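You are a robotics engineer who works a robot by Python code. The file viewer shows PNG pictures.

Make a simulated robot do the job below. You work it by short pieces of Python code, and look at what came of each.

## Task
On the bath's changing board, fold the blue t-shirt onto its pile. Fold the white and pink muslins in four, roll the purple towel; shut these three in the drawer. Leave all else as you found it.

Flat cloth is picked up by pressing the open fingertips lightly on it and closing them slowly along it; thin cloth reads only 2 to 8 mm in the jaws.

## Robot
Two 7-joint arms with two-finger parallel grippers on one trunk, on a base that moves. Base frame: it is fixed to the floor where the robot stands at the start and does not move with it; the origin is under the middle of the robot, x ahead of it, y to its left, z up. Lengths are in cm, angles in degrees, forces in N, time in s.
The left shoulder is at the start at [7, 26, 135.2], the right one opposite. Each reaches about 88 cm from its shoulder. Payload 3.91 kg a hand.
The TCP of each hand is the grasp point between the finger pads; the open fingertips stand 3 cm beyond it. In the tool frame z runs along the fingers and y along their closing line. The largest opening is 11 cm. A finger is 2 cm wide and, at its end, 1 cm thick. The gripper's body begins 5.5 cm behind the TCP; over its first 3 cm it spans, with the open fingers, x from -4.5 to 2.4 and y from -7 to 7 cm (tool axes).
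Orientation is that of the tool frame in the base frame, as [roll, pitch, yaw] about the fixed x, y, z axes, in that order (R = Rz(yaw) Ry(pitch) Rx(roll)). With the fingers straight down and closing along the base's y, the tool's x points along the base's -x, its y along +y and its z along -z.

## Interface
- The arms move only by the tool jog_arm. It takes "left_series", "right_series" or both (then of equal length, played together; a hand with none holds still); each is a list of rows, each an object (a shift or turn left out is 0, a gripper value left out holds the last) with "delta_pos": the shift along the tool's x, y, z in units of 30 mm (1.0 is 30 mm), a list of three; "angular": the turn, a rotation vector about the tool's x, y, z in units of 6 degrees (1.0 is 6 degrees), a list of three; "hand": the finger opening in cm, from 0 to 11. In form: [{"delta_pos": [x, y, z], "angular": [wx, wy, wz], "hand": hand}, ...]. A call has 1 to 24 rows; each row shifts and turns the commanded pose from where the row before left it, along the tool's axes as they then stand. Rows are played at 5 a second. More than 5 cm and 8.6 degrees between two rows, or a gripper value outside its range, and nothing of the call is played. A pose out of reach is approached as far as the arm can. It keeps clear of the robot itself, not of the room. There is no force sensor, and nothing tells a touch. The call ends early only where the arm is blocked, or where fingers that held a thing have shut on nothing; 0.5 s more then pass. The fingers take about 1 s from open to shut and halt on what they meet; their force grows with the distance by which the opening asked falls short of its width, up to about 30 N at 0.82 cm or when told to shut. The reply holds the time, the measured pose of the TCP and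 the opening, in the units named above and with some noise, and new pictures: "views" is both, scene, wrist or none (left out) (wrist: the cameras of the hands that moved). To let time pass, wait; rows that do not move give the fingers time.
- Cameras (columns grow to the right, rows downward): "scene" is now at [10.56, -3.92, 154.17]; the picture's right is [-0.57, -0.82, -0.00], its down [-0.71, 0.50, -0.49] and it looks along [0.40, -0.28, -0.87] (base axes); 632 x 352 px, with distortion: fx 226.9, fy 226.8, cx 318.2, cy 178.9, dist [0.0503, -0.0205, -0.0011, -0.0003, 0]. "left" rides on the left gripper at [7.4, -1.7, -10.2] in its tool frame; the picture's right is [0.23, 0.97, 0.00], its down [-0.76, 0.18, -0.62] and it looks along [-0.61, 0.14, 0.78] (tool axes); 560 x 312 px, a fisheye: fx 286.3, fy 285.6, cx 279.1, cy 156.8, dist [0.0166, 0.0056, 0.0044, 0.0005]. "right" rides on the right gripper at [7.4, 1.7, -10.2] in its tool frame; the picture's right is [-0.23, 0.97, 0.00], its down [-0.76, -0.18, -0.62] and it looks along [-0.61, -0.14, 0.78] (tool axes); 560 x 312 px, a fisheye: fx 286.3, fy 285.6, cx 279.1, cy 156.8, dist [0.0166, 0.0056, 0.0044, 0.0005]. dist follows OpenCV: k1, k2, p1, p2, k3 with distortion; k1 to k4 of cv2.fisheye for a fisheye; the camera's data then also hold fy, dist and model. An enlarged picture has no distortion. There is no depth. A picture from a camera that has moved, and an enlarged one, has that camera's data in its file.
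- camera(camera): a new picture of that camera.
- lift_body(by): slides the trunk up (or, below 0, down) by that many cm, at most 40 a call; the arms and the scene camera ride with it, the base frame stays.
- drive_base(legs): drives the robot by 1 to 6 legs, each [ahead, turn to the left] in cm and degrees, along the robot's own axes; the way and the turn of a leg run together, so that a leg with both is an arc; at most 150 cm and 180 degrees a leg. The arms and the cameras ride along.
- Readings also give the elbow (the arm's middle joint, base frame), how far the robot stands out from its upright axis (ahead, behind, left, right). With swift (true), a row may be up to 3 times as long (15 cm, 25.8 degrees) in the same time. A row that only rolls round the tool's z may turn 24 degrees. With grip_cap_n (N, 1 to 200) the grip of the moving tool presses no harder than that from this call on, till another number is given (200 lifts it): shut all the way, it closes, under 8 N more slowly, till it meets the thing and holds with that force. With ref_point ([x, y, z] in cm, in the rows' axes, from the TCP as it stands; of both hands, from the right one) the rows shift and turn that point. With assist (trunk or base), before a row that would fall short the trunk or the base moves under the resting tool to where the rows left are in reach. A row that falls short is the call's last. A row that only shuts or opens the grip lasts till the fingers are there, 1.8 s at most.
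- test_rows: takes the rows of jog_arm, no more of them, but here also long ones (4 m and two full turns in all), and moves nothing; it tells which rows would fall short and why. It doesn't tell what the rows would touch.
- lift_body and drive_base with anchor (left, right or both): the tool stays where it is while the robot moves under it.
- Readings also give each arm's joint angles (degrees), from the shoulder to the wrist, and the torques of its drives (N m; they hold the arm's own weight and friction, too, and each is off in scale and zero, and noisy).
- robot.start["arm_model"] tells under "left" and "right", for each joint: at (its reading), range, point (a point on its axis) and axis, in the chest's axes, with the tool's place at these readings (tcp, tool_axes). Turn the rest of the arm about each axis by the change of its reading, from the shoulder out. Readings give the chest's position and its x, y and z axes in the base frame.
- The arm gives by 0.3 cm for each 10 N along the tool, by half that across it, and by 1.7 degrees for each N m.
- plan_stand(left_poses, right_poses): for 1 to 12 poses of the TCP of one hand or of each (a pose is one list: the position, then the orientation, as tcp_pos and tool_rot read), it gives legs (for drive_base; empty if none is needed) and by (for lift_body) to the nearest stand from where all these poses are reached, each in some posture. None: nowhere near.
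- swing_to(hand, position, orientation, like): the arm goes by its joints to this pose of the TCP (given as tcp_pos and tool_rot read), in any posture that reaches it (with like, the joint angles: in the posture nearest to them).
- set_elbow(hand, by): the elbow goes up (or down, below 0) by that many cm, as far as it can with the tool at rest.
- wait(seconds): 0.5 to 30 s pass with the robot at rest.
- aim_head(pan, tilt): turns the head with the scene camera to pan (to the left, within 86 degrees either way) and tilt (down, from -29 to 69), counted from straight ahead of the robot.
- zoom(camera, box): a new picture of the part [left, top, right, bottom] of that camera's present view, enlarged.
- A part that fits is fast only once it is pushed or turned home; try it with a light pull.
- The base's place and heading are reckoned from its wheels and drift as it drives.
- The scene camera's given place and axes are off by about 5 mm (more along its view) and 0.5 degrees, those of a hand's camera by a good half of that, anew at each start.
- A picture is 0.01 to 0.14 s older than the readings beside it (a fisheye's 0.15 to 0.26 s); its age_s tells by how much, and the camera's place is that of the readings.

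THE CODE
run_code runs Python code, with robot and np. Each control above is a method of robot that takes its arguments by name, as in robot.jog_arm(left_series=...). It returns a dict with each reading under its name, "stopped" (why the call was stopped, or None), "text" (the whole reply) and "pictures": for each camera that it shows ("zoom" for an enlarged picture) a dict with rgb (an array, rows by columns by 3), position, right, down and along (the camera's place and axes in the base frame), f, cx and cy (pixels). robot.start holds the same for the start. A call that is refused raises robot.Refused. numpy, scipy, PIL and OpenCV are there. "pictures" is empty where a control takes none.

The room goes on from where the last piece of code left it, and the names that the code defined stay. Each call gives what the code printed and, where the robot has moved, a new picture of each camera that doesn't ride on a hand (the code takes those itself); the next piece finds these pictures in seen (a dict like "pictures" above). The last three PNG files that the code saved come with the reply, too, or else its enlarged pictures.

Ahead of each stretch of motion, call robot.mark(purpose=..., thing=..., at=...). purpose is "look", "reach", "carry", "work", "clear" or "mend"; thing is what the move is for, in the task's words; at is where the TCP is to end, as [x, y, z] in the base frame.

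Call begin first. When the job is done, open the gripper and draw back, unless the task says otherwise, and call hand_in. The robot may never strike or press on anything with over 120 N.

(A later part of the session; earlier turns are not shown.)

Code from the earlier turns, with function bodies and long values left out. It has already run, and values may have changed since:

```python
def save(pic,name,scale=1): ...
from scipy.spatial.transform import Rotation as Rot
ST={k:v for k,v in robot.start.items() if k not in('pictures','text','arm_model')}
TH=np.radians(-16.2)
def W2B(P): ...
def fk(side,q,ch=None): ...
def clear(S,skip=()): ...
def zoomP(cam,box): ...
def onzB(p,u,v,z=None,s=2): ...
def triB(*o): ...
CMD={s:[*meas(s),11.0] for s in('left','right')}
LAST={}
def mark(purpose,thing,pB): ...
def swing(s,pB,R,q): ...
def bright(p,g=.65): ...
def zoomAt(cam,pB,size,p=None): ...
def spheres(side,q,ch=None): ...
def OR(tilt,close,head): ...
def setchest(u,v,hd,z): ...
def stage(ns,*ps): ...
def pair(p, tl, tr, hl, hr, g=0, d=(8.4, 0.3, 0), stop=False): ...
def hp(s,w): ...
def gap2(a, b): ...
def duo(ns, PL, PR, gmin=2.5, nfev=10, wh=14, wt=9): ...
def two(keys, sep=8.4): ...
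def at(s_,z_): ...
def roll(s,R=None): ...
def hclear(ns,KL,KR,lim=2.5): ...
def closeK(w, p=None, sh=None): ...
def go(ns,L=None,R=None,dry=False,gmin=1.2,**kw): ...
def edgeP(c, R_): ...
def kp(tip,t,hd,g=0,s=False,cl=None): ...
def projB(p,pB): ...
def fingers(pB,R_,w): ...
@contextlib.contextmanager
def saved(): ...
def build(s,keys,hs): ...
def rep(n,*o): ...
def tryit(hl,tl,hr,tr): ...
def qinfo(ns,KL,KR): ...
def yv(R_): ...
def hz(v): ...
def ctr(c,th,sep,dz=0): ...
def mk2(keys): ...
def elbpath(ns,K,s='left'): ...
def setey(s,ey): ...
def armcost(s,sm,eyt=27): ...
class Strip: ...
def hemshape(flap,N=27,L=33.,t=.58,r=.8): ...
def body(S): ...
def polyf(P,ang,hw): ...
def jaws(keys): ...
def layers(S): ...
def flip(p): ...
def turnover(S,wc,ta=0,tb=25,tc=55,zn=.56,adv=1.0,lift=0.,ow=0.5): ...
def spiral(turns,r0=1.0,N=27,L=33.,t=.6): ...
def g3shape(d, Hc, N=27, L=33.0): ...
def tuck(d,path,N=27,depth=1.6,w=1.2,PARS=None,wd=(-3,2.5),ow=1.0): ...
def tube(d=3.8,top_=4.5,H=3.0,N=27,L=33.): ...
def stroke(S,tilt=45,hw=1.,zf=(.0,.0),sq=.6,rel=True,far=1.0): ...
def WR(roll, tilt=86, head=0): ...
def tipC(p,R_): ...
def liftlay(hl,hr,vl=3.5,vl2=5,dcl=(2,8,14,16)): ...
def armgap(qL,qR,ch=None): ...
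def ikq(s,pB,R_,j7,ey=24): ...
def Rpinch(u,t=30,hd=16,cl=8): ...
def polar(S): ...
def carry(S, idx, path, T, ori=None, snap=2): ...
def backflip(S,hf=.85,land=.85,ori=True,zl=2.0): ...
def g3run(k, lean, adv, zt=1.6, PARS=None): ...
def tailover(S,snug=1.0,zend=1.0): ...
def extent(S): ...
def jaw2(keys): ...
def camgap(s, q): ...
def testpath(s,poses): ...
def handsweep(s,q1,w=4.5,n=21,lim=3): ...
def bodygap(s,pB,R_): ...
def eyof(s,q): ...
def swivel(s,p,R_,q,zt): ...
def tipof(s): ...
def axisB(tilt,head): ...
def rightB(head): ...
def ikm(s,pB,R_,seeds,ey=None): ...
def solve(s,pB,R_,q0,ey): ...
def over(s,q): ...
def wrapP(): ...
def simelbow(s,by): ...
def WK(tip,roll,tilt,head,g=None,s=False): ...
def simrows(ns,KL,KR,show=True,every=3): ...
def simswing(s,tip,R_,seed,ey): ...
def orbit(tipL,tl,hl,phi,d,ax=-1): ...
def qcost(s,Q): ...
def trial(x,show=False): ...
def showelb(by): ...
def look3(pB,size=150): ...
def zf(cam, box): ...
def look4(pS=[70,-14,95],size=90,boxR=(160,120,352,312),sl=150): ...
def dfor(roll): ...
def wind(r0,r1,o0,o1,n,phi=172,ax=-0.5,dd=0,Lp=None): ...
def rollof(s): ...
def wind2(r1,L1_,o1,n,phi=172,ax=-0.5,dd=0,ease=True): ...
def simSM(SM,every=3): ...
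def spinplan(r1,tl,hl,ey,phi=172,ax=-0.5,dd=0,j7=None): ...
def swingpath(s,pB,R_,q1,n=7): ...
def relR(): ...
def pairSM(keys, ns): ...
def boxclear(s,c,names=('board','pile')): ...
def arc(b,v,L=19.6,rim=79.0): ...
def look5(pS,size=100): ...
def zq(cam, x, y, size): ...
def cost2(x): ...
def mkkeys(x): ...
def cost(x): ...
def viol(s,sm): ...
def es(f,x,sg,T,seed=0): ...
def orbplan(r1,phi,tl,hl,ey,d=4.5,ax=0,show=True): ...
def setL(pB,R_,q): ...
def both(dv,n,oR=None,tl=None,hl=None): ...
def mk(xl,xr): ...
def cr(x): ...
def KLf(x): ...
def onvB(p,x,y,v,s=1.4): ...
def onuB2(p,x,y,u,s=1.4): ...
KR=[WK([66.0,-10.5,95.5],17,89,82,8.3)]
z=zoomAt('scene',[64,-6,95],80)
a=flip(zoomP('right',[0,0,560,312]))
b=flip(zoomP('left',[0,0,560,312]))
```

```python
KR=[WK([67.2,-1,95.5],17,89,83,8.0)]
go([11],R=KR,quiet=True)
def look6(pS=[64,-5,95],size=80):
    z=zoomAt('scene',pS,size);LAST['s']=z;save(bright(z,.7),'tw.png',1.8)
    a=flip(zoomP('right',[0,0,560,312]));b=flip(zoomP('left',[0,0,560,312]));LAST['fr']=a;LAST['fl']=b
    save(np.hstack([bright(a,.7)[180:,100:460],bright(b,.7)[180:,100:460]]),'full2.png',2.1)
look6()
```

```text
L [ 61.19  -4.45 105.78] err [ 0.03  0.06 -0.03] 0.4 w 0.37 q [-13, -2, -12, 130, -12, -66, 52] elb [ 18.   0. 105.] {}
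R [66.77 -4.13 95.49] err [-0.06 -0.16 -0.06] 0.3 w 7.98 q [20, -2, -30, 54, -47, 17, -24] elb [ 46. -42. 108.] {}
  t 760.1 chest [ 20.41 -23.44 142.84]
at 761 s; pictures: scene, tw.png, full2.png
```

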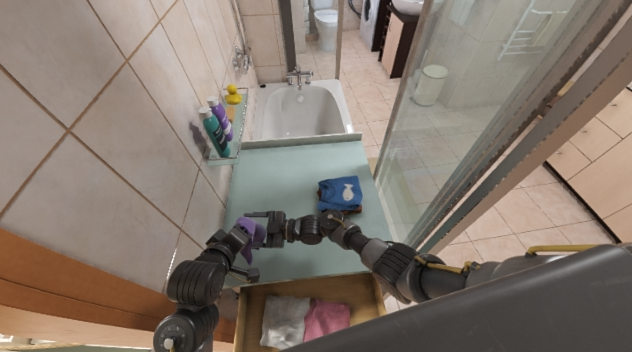

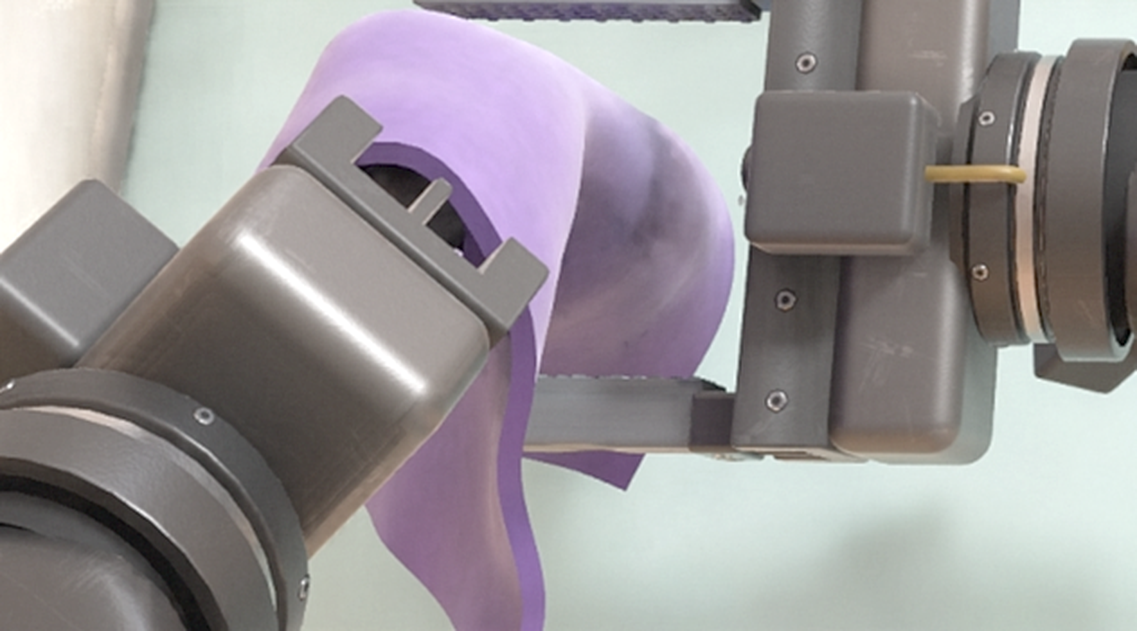

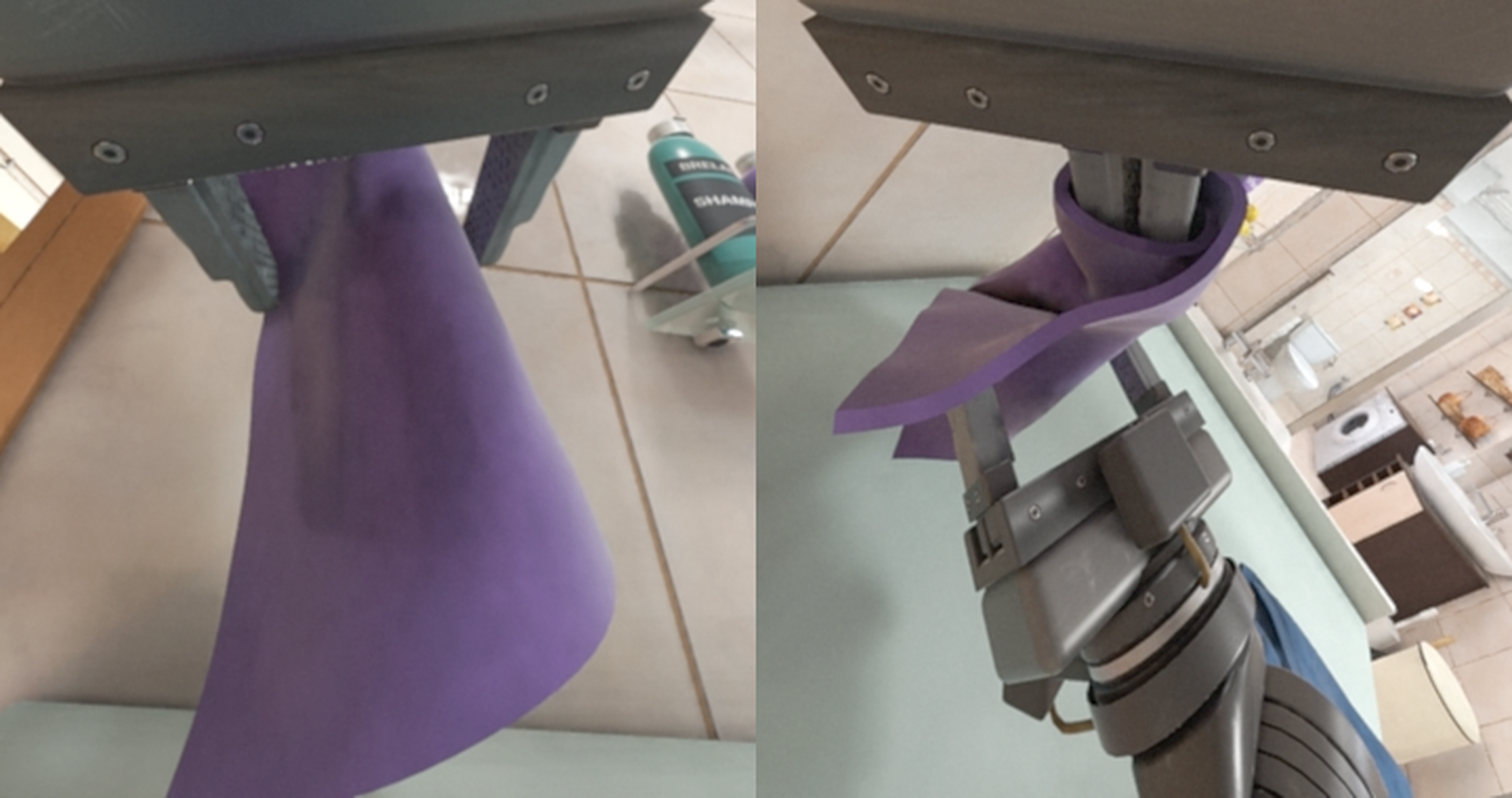

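```python
a=zoomAt('right',tipof('right')+[-1,0,-0.5],300);LAST['zr']=a;b=zoomAt('left',[63,-2,96],200);LAST['zl']=b
save(np.hstack([bright(a,.6),bright(b,.6)]),'r.png',1.4)
print(fingers(W2B(CMD['right'][0]),CMD['right'][1],8))
print('C3',triB((LAST['s'],627,490,1.8),(LAST['fl'],100+(893-756)/2.1,180+457/2.1,1)))
```

```text
[[63.66, -0.6, 93.47], [71.26, -1.49, 95.81]]
C3 (array([64.29, -3.94, 84.3 ]), array([0.04, 0.04]))
at 761 s; pictures: r.png
```

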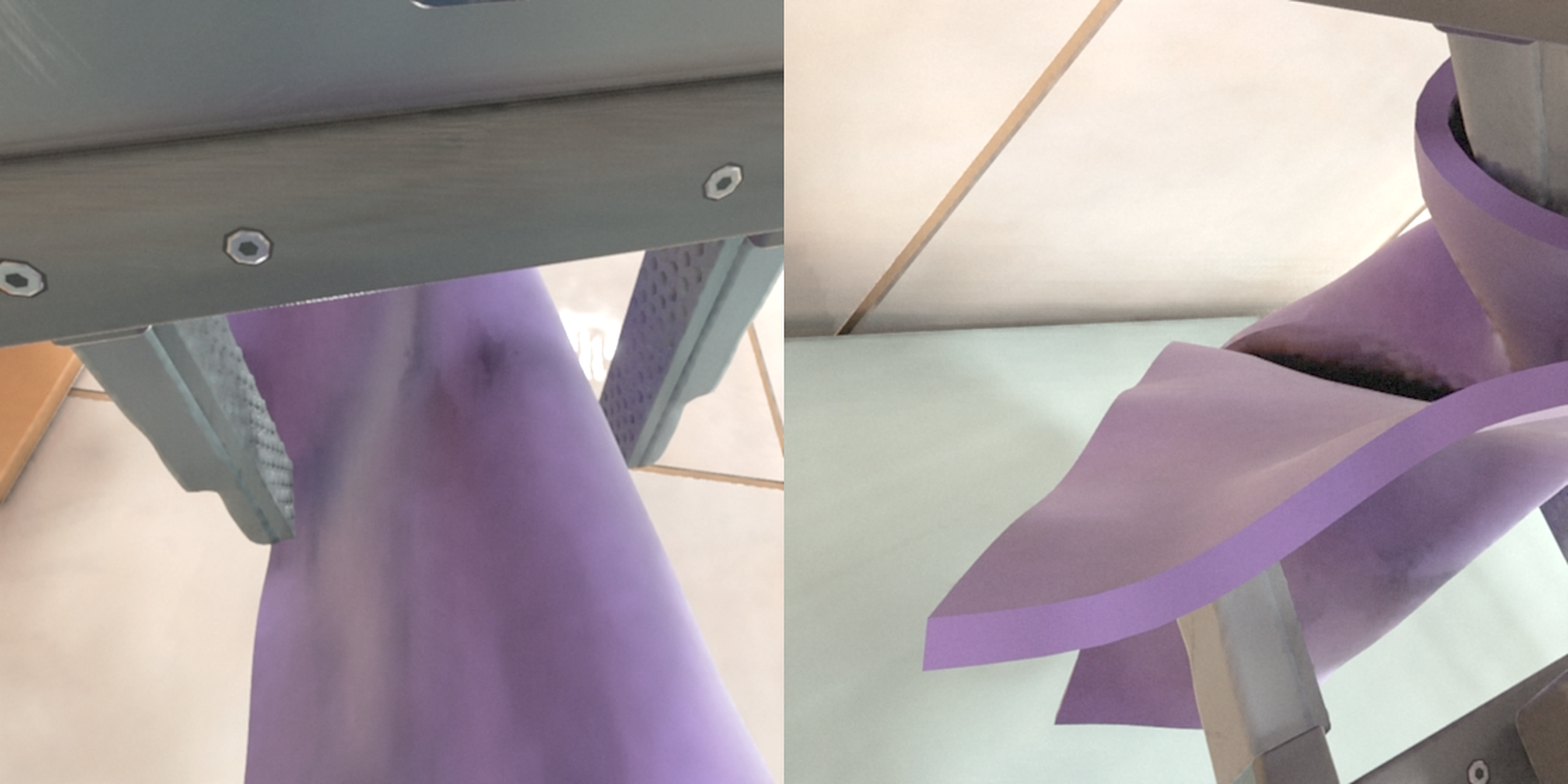

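```python
b=LAST['zl'];a=LAST['zr'];z=LAST['s']
print('core left sil',[onuB2(b,x-784,y,u).tolist() for x,y,u in((1428,224,64),(1330,280,65),(1228,345,66))])
print('fin edge',[onuB2(b,x-784,y,u).tolist() for x,y,u in((1172,342,61.5),(1172,342,62.5),(1120,395,59))])
print('far',[onvB(a,x,y,v).tolist() for x,y,v in((537,268,-2.5),(600,405,-2.5),(680,570,-3),(770,780,-4))])
print('scene',[onzB(z,x,y,zz,1.8).round(1).tolist() for x,y,zz in((380,12,101),(520,45,97),(660,135,91),(733,250,87))])
print('right side (L cam)',[onuB2(b,x-784,y,u).tolist() for x,y,u in((1540,505,69.5),(1430,590,70.5),(1322,680,70.5))])
```

```text
core left sil [[64.0, -1.1, 101.2], [65.0, 0.3, 97.5], [66.0, 1.7, 92.7]]
fin edge [[61.5, -0.2, 96.0], [62.5, 0.5, 94.9], [59.0, -2.1, 97.4]]
far [[69.0, -2.5, 101.6], [70.6, -2.5, 96.9], [71.8, -3.0, 92.7], [72.2, -4.0, 89.2]]
scene [[68.7, -2.1, 101.0], [69.8, -4.0, 97.0], [70.4, -5.8, 91.0], [69.1, -6.8, 87.0]]
right side (L cam) [[69.5, -6.6, 96.6], [70.5, -6.4, 91.3], [70.5, -6.5, 86.1]]
at 761 s; pictures: none, as the robot has not moved
```

```python
KL=[WK(tipof('left')+[0.3,-2.2,0],52,53,-13)]
with saved(): simrows([4],KL,None,every=4)
mark('work','purple towel',KL[0][0])
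go([4],L=KL,quiet=True)
a=zoomAt('right',tipof('right')+[-1,0,-0.5],300);LAST['zr']=a;b=zoomAt('left',[63,-2,96],200);LAST['zl']=b
save(np.hstack([bright(a,.6),bright(b,.6)]),'r.png',1.4)
z=zoomAt('scene',[64,-5,95],80);LAST['s']=z;save(bright(z,.7),'tw.png',1.8)
```

```text
3 L[-15, -9, -13, 129, -5, -66, 39] m-1 el[18, -5, 106] R d13.8 ax10.6 gap4.0 arm11.6
   {'left': (0.01, {}), 'right': (0.0, {})} steps [(0.7, 0.5), (0.0, 0.0)]
L [ 61.44  -6.7  105.74] err [-0.03 -0.04 -0.07] 0.3 w 0.37 q [-15, -10, -14, 129, -4, -65, 38] elb [ 18.  -5. 106.] {}
R [66.78 -4.21 95.51] err [-0.06 -0.23 -0.04] 0.2 w 7.98 q [20, -2, -30, 54, -47, 17, -24] elb [ 46. -42. 108.] {}
  t 761.7 chest [ 20.41 -23.54 142.84]
at 763 s; pictures: scene, r.png, tw.png
```

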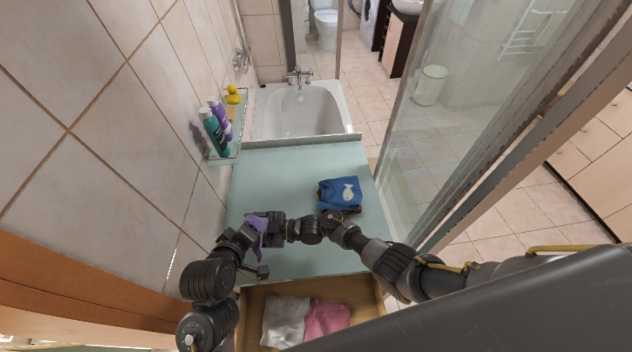

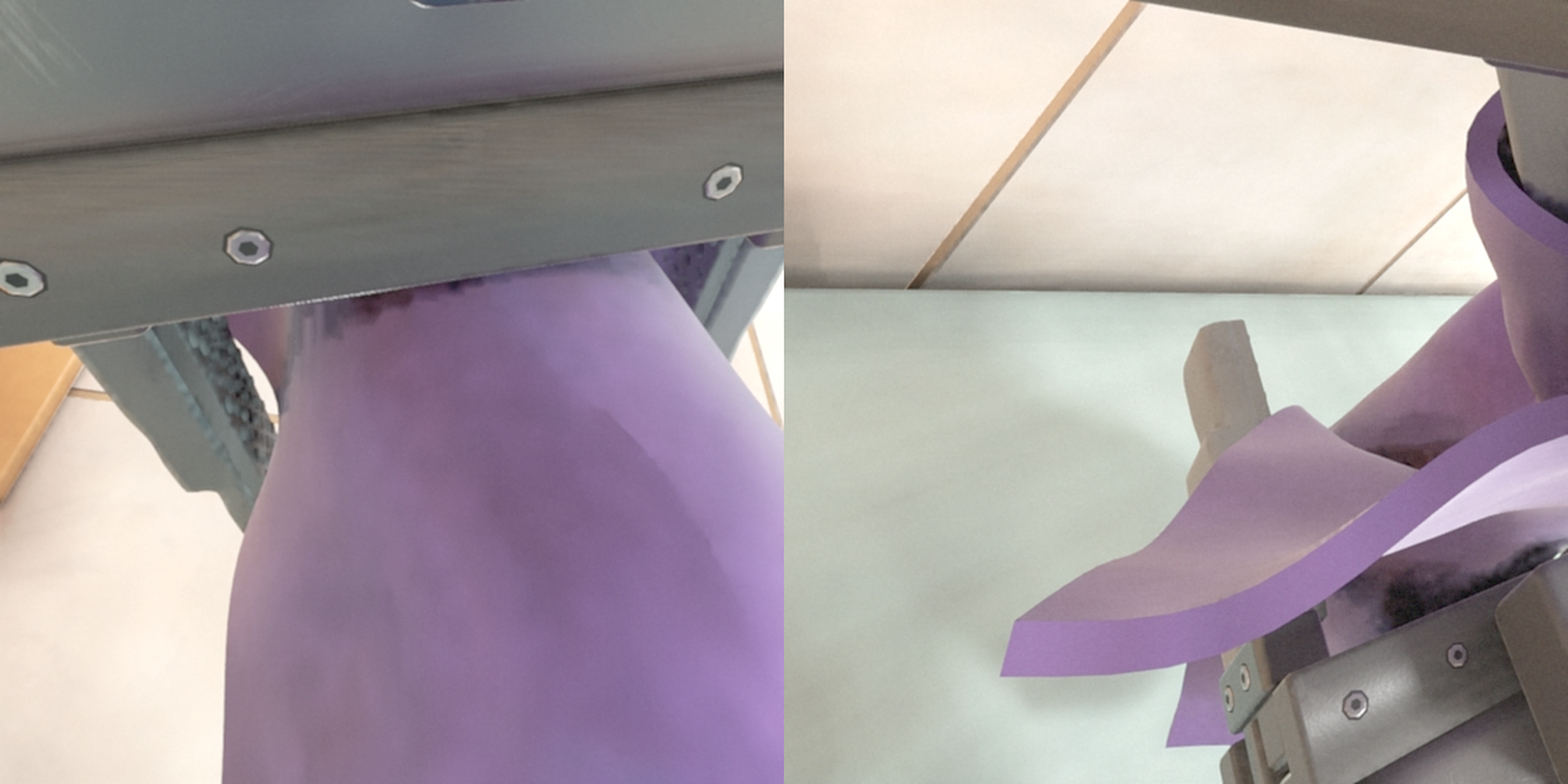

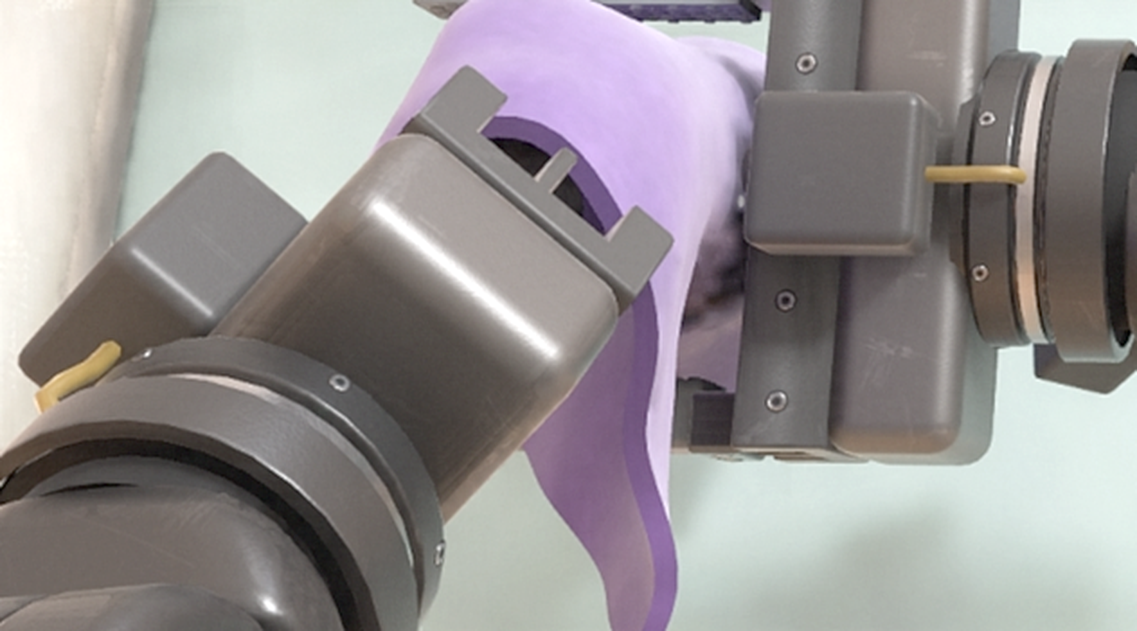

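```python
mark('work','purple towel',W2B(CMD['right'][0]))
go([5],R=[(None,None,5.0)],quiet=True)
tipL=np.array([63.9,-6.2,104.2]);RL=WR(112,47,-13)
qL,e=solve('left',tipC(tipL,RL),RL,np.array(ST['left_joint angles'])+[0,0,0,0,0,0,60],23);swingpath('left',tipC(tipL,RL),RL,qL,5)
def look7():
    a=zoomAt('right',tipof('right')+[-1,-2,-1],310);LAST['zr']=a;b=zoomAt('left',[63,-4,98],260);LAST['zl']=b
    save(np.hstack([bright(a,.6),bright(b,.6)]),'r.png',1.4)
    z=zoomAt('scene',[64,-5,95],80);LAST['s']=z;save(bright(z,.7),'tw.png',1.8)
look7()
```

```text
L [ 61.46  -6.65 105.79] err [-0.    0.02 -0.02] 0.2 w 0.37 q [-15, -10, -14, 129, -4, -66, 38] elb [ 18.  -5. 106.] {}
R [66.82 -4.13 95.53] err [-0.02 -0.16 -0.02] 0.2 w 4.88 q [20, -2, -30, 54, -47, 17, -24] elb [ 46. -42. 108.] {}
  t 765.1 chest [ 20.4  -23.46 142.85]
[ -8.  -3. -21. 130.  10. -76.  97.] [ 21.  -0. 105.] {}
   [63.8, -7.2, 104.0] d13.8 ax10.7 m-1 g4.0
   [63.9, -6.9, 104.1] d13.8 ax10.8 m0 g4.2
   [64.0, -6.7, 104.1] d13.8 ax11.0 m1 g4.5
   [64.0, -6.4, 104.2] d13.7 ax11.2 m2 g4.7
   [63.9, -6.2, 104.2] d13.7 ax11.4 m3 g5.0
at 766 s; pictures: scene, r.png, tw.png
```

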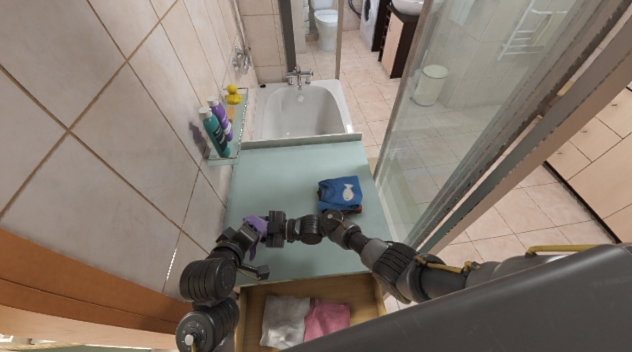

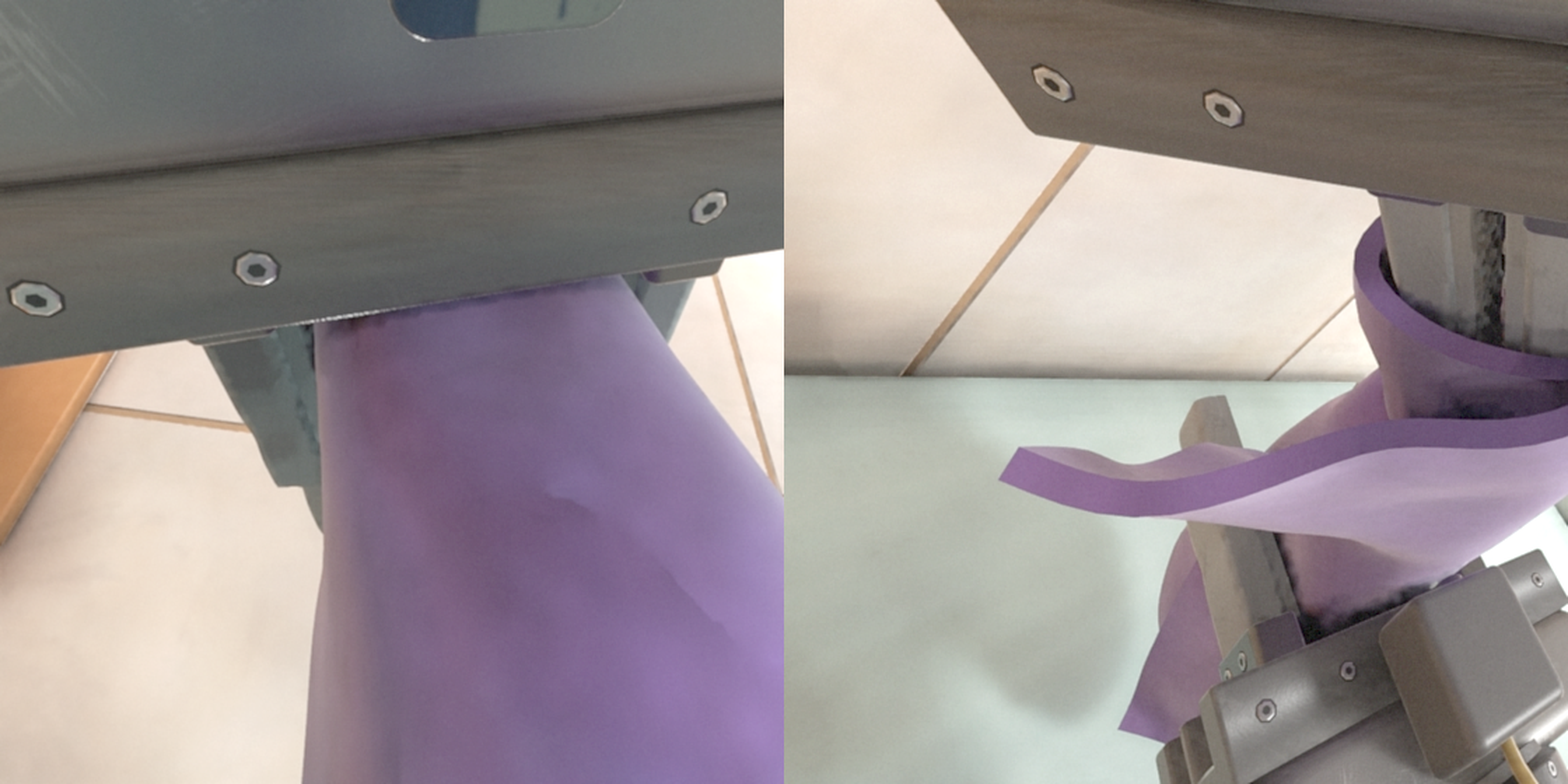

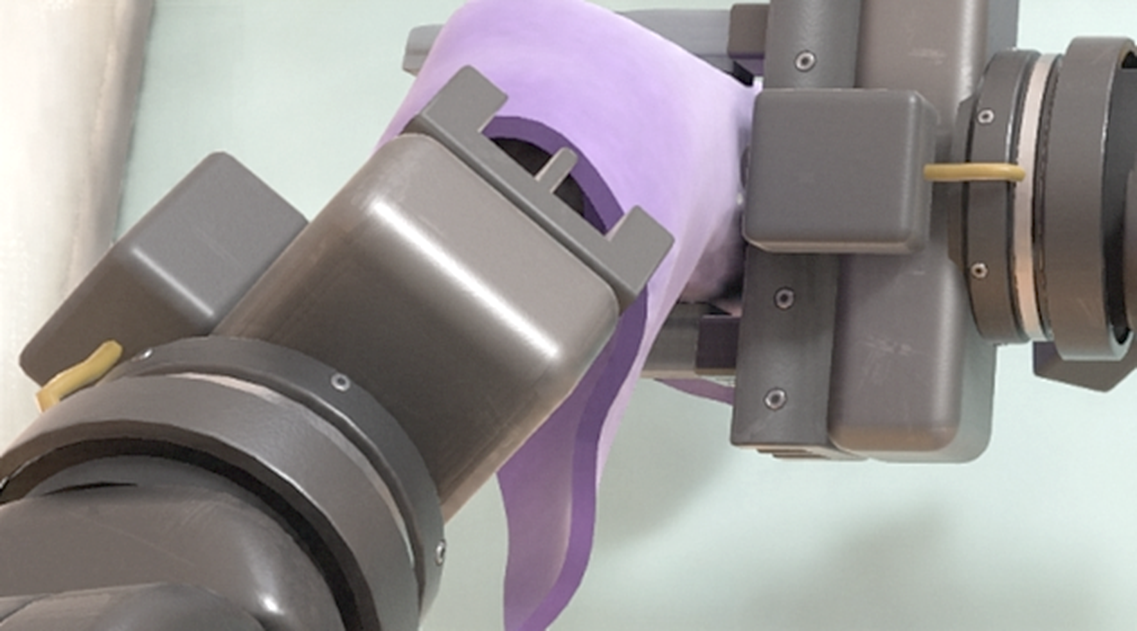

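```python
mark('work','purple towel',tipC(tipL,RL))
swing('left',tipC(tipL,RL),RL,qL)
look7()
a=flip(zoomP('right',[0,0,560,312]));b=flip(zoomP('left',[0,0,560,312]));LAST['fr']=a;LAST['fl']=b
save(np.hstack([bright(a,.7)[180:,100:460],bright(b,.7)[180:,100:460]]),'full2.png',2.1)
```

```text
Traceback (most recent call last):
  File "code472", line 2, in <module>
    swing('left',tipC(tipL,RL),RL,qL)
    ~~~~~^^^^^^^^^^^^^^^^^^^^^^^^^^^^
  File "code21", line 18, in swing
    r=upd(robot.swing_to(hand=s,position=[float(x) for x in B2W(pB)],orientation=[float(x) for x in rpy(R)],like=[float(x) for x in q]))
          ~~~~~~~~~~~~~~^^^^^^^^^^^^^^^^^^^^^^^^^^^^^^^^^^^^^^^^^^^^^^^^^^^^^^^^^^^^^^^^^^^^^^^^^^^^^^^^^^^^^^^^^^^^^^^^^^^^^^^^^^^^^^^
Refused: it found no way there; nothing moved
at 766 s; pictures: scene
```

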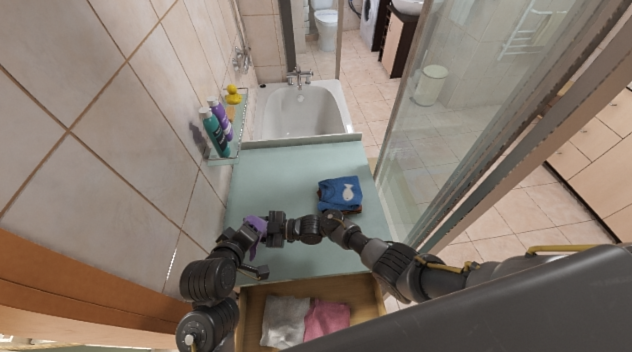

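```python
for hl,tl in ((-22,53),(-28,53),(-34,52)):
  with saved():
    print(hl)
    KL=[WK([63.9,-6.4,104],70,tl,(hl*2-13)/3),WK([64,-6.2,104],112,tl,hl)]
    simrows([4,6],KL,None,every=2)
```

```text
-22
   1 L[-12, -4, -11, 129, -23, -66, 66] m3 el[19, 0, 105] R d13.6 ax10.5 gap4.2 arm11.7
   3 L[-7, 4, -11, 129, -38, -64, 97] m8 el[21, 5, 105] R d13.3 ax10.2 gap4.4 arm11.8
   5 L[-5, 7, -10, 129, -45, -62, 118] m10 el[22, 7, 105] R d13.2 ax10.0 gap4.5 arm11.5
   7 L[-5, 7, -9, 129, -49, -62, 137] m10 el[22, 7, 105] R d13.2 ax10.0 gap4.7 arm11.2
   9 L[-4, 7, -9, 129, -50, -61, 150] m10 el[22, 7, 105] R d13.2 ax9.9 gap4.8 arm11.0
   {'left': (0.01, {'wall': (0.3, 9)}), 'right': (0.0, {})} steps [(0.3, 8.2), (0.0, 0.0)]
-28
   1 L[-10, -1, -9, 129, -32, -66, 75] m5 el[20, 1, 105] R d13.5 ax10.3 gap4.2 arm11.8
   3 L[-3, 9, -10, 129, -51, -61, 110] m12 el[23, 9, 105] R d13.2 ax9.9 gap4.4 arm12.0
   5 L[-1, 12, -10, 128, -57, -57, 130] m13 el[24, 11, 106] R d13.1 ax9.5 gap4.6 arm11.8
   7 L[0, 12, -10, 128, -60, -56, 149] m14 el[24, 11, 106] R d13.0 ax9.5 gap4.7 arm11.6
   9 L[0, 12, -9, 127, -61, -56, 161] m14 el[25, 11, 106] R d13.0 ax9.4 gap4.9 arm11.4
   {'left': (0.01, {'wall': (-2.3, 9)}), 'right': (0.0, {})} steps [(0.4, 8.1), (0.0, 0.0)]
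-34
   1 L[-7, 1, -8, 129, -43, -65, 87] m7 el[21, 4, 105] R d13.5 ax10.2 gap4.2 arm12.0
   3 L[1, 12, -10, 128, -62, -58, 121] m14 el[25, 11, 106] R d13.2 ax9.6 gap4.5 arm12.3
   5 L[3, 14, -10, 127, -67, -53, 139] m15 el[26, 13, 106] R d13.0 ax9.2 gap4.6 arm12.2
   7 L[4, 15, -10, 126, -70, -51, 156] m15 el[27, 13, 106] R d12.9 ax9.1 gap4.8 arm12.0
   9 L[5, 15, -9, 126, -71, -50, 167] m15 el[27, 13, 106] R d12.9 ax9.0 gap4.9 arm11.8
   {'left': (0.01, {'wall': (-4.1, 8)}), 'right': (0.0, {})} steps [(0.4, 7.9), (0.0, 0.0)]
at 766 s; pictures: none, as the robot has not moved
```

```python
for hl in (-16,-17.5):
  with saved():
    print(hl)
    KL=[WK([63.9,-6.4,104],66,53,hl),WK([64,-6.2,104],112,52,hl)]
    simrows([4,7],KL,None,every=2)
```

```text
-16
   1 L[-13, -6, -12, 129, -15, -66, 56] m2 el[18, -2, 106] R d13.6 ax10.6 gap4.2 arm11.7
   3 L[-11, -1, -11, 129, -25, -65, 78] m5 el[19, 2, 105] R d13.4 ax10.5 gap4.4 arm11.7
   5 L[-10, 0, -10, 129, -30, -65, 94] m6 el[20, 2, 105] R d13.4 ax10.4 gap4.5 arm11.4
   7 L[-10, -1, -9, 129, -31, -66, 110] m5 el[20, 1, 105] R d13.3 ax10.5 gap4.6 arm11.1
   9 L[-10, -3, -8, 129, -32, -67, 123] m4 el[20, 0, 105] R d13.3 ax10.5 gap4.7 arm10.8
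  10 L[-10, -3, -7, 129, -32, -67, 126] m4 el[20, 0, 105] R d13.3 ax10.5 gap4.8 arm10.7
   {'left': (0.01, {}), 'right': (0.0, {})} steps [(0.3, 8.2), (0.0, 0.0)]
-17.5
   1 L[-12, -5, -11, 129, -19, -66, 60] m3 el[18, -1, 105] R d13.6 ax10.5 gap4.2 arm11.7
   3 L[-9, 2, -11, 129, -32, -65, 86] m7 el[20, 4, 105] R d13.4 ax10.3 gap4.4 arm11.8
   5 L[-8, 4, -10, 129, -37, -64, 104] m8 el[21, 5, 105] R d13.3 ax10.2 gap4.5 arm11.5
   7 L[-8, 2, -9, 129, -38, -65, 119] m7 el[21, 4, 105] R d13.3 ax10.3 gap4.6 arm11.2
   9 L[-8, 0, -8, 129, -39, -66, 132] m6 el[21, 3, 105] R d13.3 ax10.4 gap4.8 arm10.9
  10 L[-8, 0, -8, 129, -39, -66, 135] m6 el[21, 3, 105] R d13.3 ax10.4 gap4.8 arm10.8
   {'left': (0.01, {'wall': (2.7, 9)}), 'right': (0.0, {})} steps [(0.3, 8.2), (0.0, 0.0)]
at 766 s; pictures: none, as the robot has not moved
```

```python
KL=[WK([63.9,-6.4,104],66,53,-16.2),WK([64,-6.2,104],112,52,-16.2)]
mark('work','purple towel',KL[-1][0])
go([4,7],L=KL,quiet=True)
look7()
a=flip(zoomP('right',[0,0,560,312]));b=flip(zoomP('left',[0,0,560,312]));LAST['fr']=a;LAST['fl']=b
save(np.hstack([bright(a,.7)[180:,100:460],bright(b,.7)[180:,100:460]]),'full2.png',2.1)
```

```text
L [ 61.73  -5.53 105.83] err [ 0.    0.01 -0.02] 0.3 w 0.35 q [-10, -2, -9, 129, -31, -67, 127] elb [ 20.   1. 105.] {}
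R [66.81 -4.14 95.53] err [-0.03 -0.16 -0.02] 0.2 w 4.88 q [20, -2, -30, 54, -47, 17, -24] elb [ 46. -42. 108.] {}
  t 768.3 chest [ 20.4  -23.48 142.84]
at 768 s; pictures: scene, r.png, tw.png, full2.png
```

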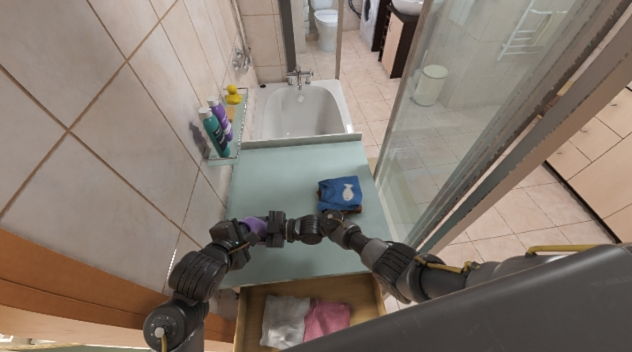

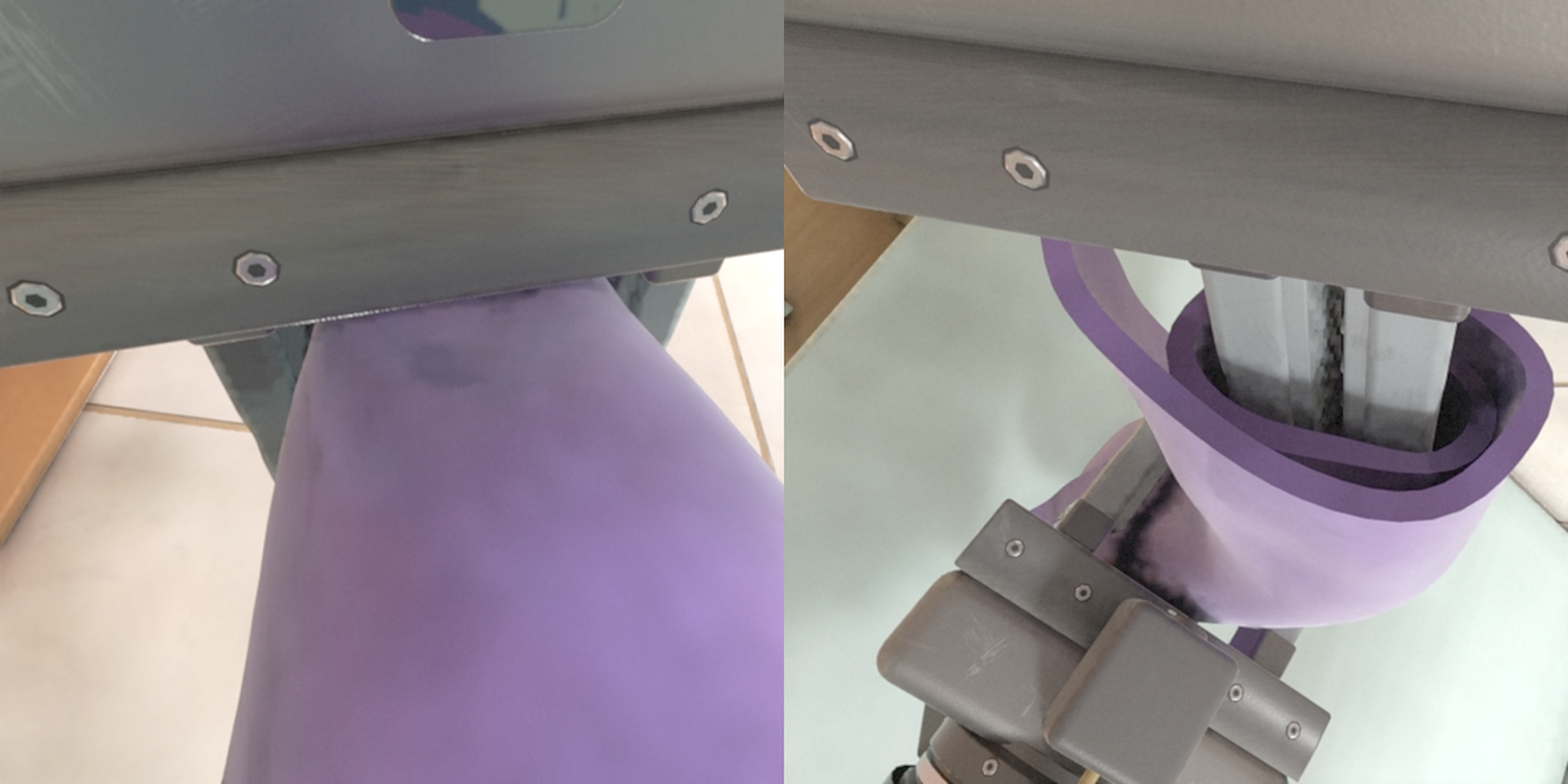

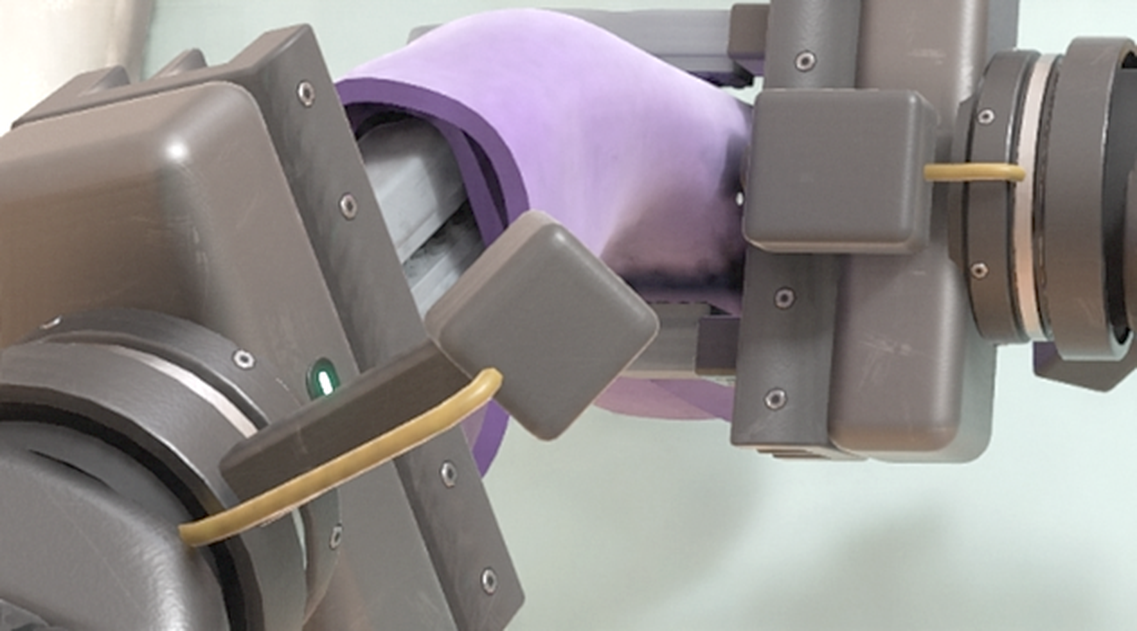

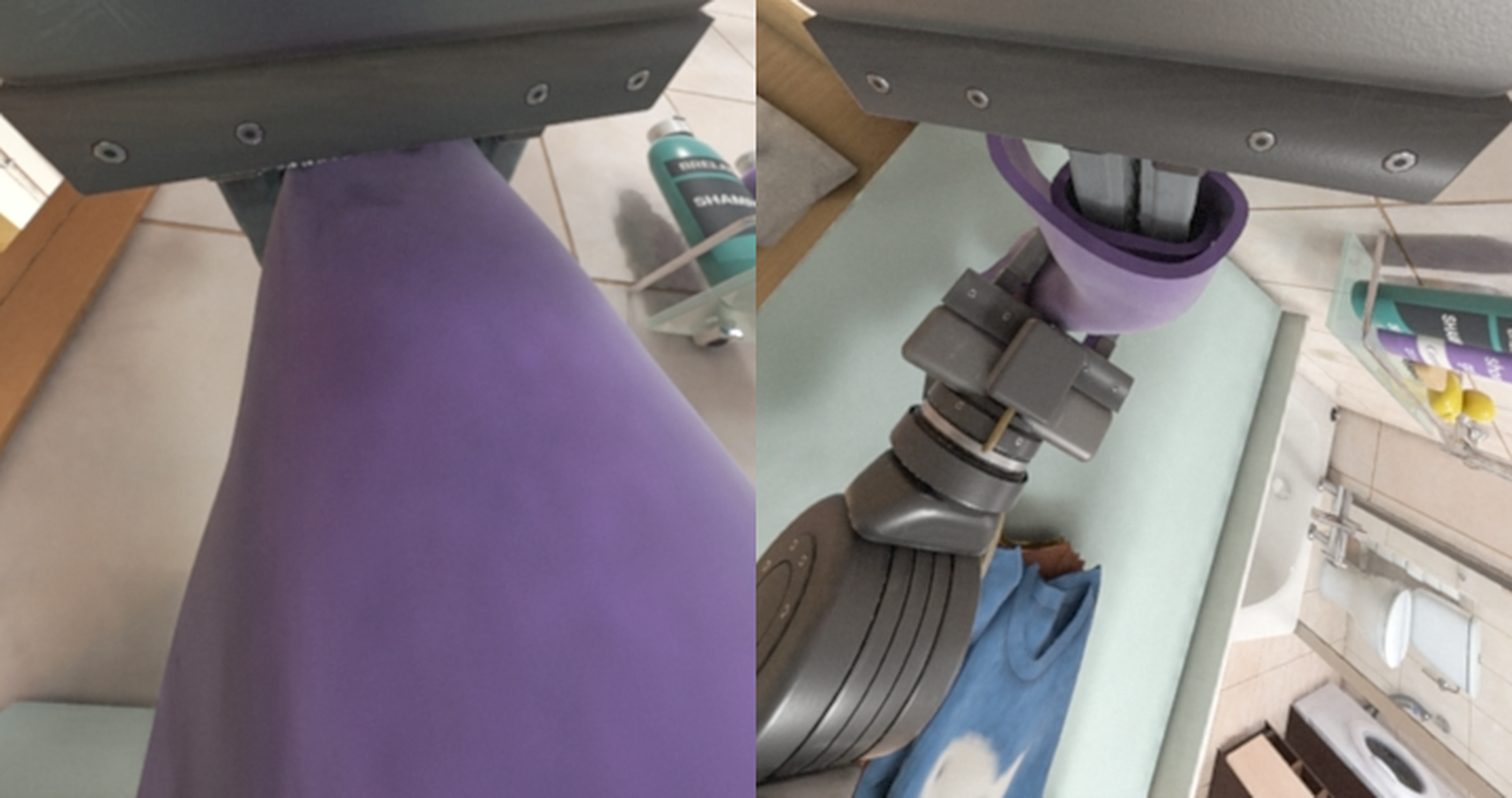

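```python
def DR(pitch,lean,close=0):
    # fingers down, tool x toward the robot; pitch>0: the roll's far end lower; lean>0: the hand leans right
    Rb=Rot.from_euler('z',close,degrees=True).as_matrix()@Rot.from_euler('y',pitch,degrees=True).as_matrix()@Rot.from_euler('x',lean,degrees=True).as_matrix()@np.diag([-1.,1,-1])
    return Rot.from_euler('z',TH).as_matrix()@Rb
def ctrP(c,R_): return np.array(c,float)+1.6*W2B(R_[:,2])
print(W2B(DR(20,0)[:,0]).round(2),W2B(DR(20,0)[:,2]).round(2),W2B(DR(0,15)[:,2]).round(2),np.allclose(DR(0,0),OR(0,0,0),atol=1e-6))
poses=[([41,-2.5,84],20,10),([44.5,-1.5,77],20,8),([44.5,-0.6,73.2],0,5)]
for hd in (10,19,27):
  for cz in (130,122,115):
    with saved():
        setchest(20.4,-23.5,hd,cz);best=None
        for ey in (22,24,27,30):
          for seed in ([40,0,-70,70,-30,-50,60],[20,0,-40,70,0,-60,20],[60,0,-100,70,-30,-30,90]):
            q=np.array(seed,float);o=[];sc=0
            for c,pi_,le in poses:
                R_=DR(pi_,le);q,e=solve('right',ctrP(c,R_),R_,q,ey);cl=min(v[0] for k,v in clear(spheres('right',q)[:-2]).items() if k in('post','glass','wall','board'))
                sc+=over('right',q)+e*20+max(0,3-cl)*5+max(0,2.5-eyof('right',q))*5+max(0,25-q[3])+max(0,-q[5]-78);o.append(q.round(0).astype(int).tolist())
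            if best is None or sc<best[0]: best=(round(float(sc),1),ey,o,W2B(fk('right',q)[2][3]).round(0))
        print(hd,cz,best)
```

```text
[-0.94  0.    0.34] [-0.34  0.   -0.94] [ 0.    0.26 -0.97] True
10 130 (438.9, 22, [[7, -20, -68, 85, 69, -110, 16], [-2, -25, -37, 75, -3, -94, 54], [13, -17, -57, 65, -42, -81, 111]], array([ 39., -33.,  96.]))
10 122 (495.4, 24, [[25, -16, -85, 94, 85, -129, 24], [9, -20, -63, 85, 60, -110, 20], [7, -15, -63, 86, 0, -96, 74]], array([ 35., -35.,  87.]))
10 115 (820.5, 24, [[39, -9, -91, 103, 94, -137, 29], [23, -17, -71, 90, 79, -123, 14], [16, -14, -79, 94, 43, -106, 50]], array([ 40., -34.,  81.]))
19 130 (391.6, 24, [[48, -3, -91, 89, -74, -22, 194], [33, -7, -66, 64, -85, -40, 166], [11, -11, -53, 73, -39, -83, 112]], array([ 41., -34.,  94.]))
19 122 (693.2, 24, [[31, -10, -87, 99, 94, -132, 28], [28, -8, -76, 77, 109, -128, -11], [10, -11, -69, 89, 32, -98, 57]], array([ 39., -34.,  86.]))
19 115 (675.8, 22, [[44, -7, -93, 108, 96, -141, 40], [39, -10, -89, 90, 105, -140, 17], [19, -11, -77, 97, 46, -111, 54]], array([ 44., -32.,  81.]))
27 130 (95.3, 22, [[49, -2, -88, 94, -75, -28, 204], [45, -2, -86, 75, -69, -26, 183], [25, -8, -64, 69, -66, -70, 156]], array([ 50., -29.,  97.]))
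27 122 (370.9, 22, [[67, -2, -97, 107, -70, -16, 223], [55, -2, -89, 90, -75, -21, 202], [52, -3, -98, 86, -80, -35, 204]], array([ 62., -26.,  98.]))
27 115 (460.0, 22, [[81, -2, -99, 115, -65, -7, 234], [65, -2, -90, 100, -76, -14, 216], [64, -3, -102, 98, -82, -24, 219]], array([ 66., -24.,  98.]))
at 768 s; pictures: none, as the robot has not moved
```

```python
mark('reach','purple towel',W2B(CMD['right'][0]))
go([5],R=[(None,None,2.9)],quiet=True)
look7()
```

```text
L [ 61.74  -5.52 105.83] err [ 0.01  0.02 -0.02] 0.2 w 0.35 q [-10, -2, -9, 129, -31, -67, 127] elb [ 20.   1. 105.] {}
R [66.75 -4.12 95.47] err [-0.08 -0.14 -0.08] 0.2 w 2.92 q [20, -2, -30, 54, -47, 17, -24] elb [ 46. -42. 108.] {}
  t 770.3 chest [ 20.42 -23.44 142.84]
at 771 s; pictures: scene, r.png, tw.png
```

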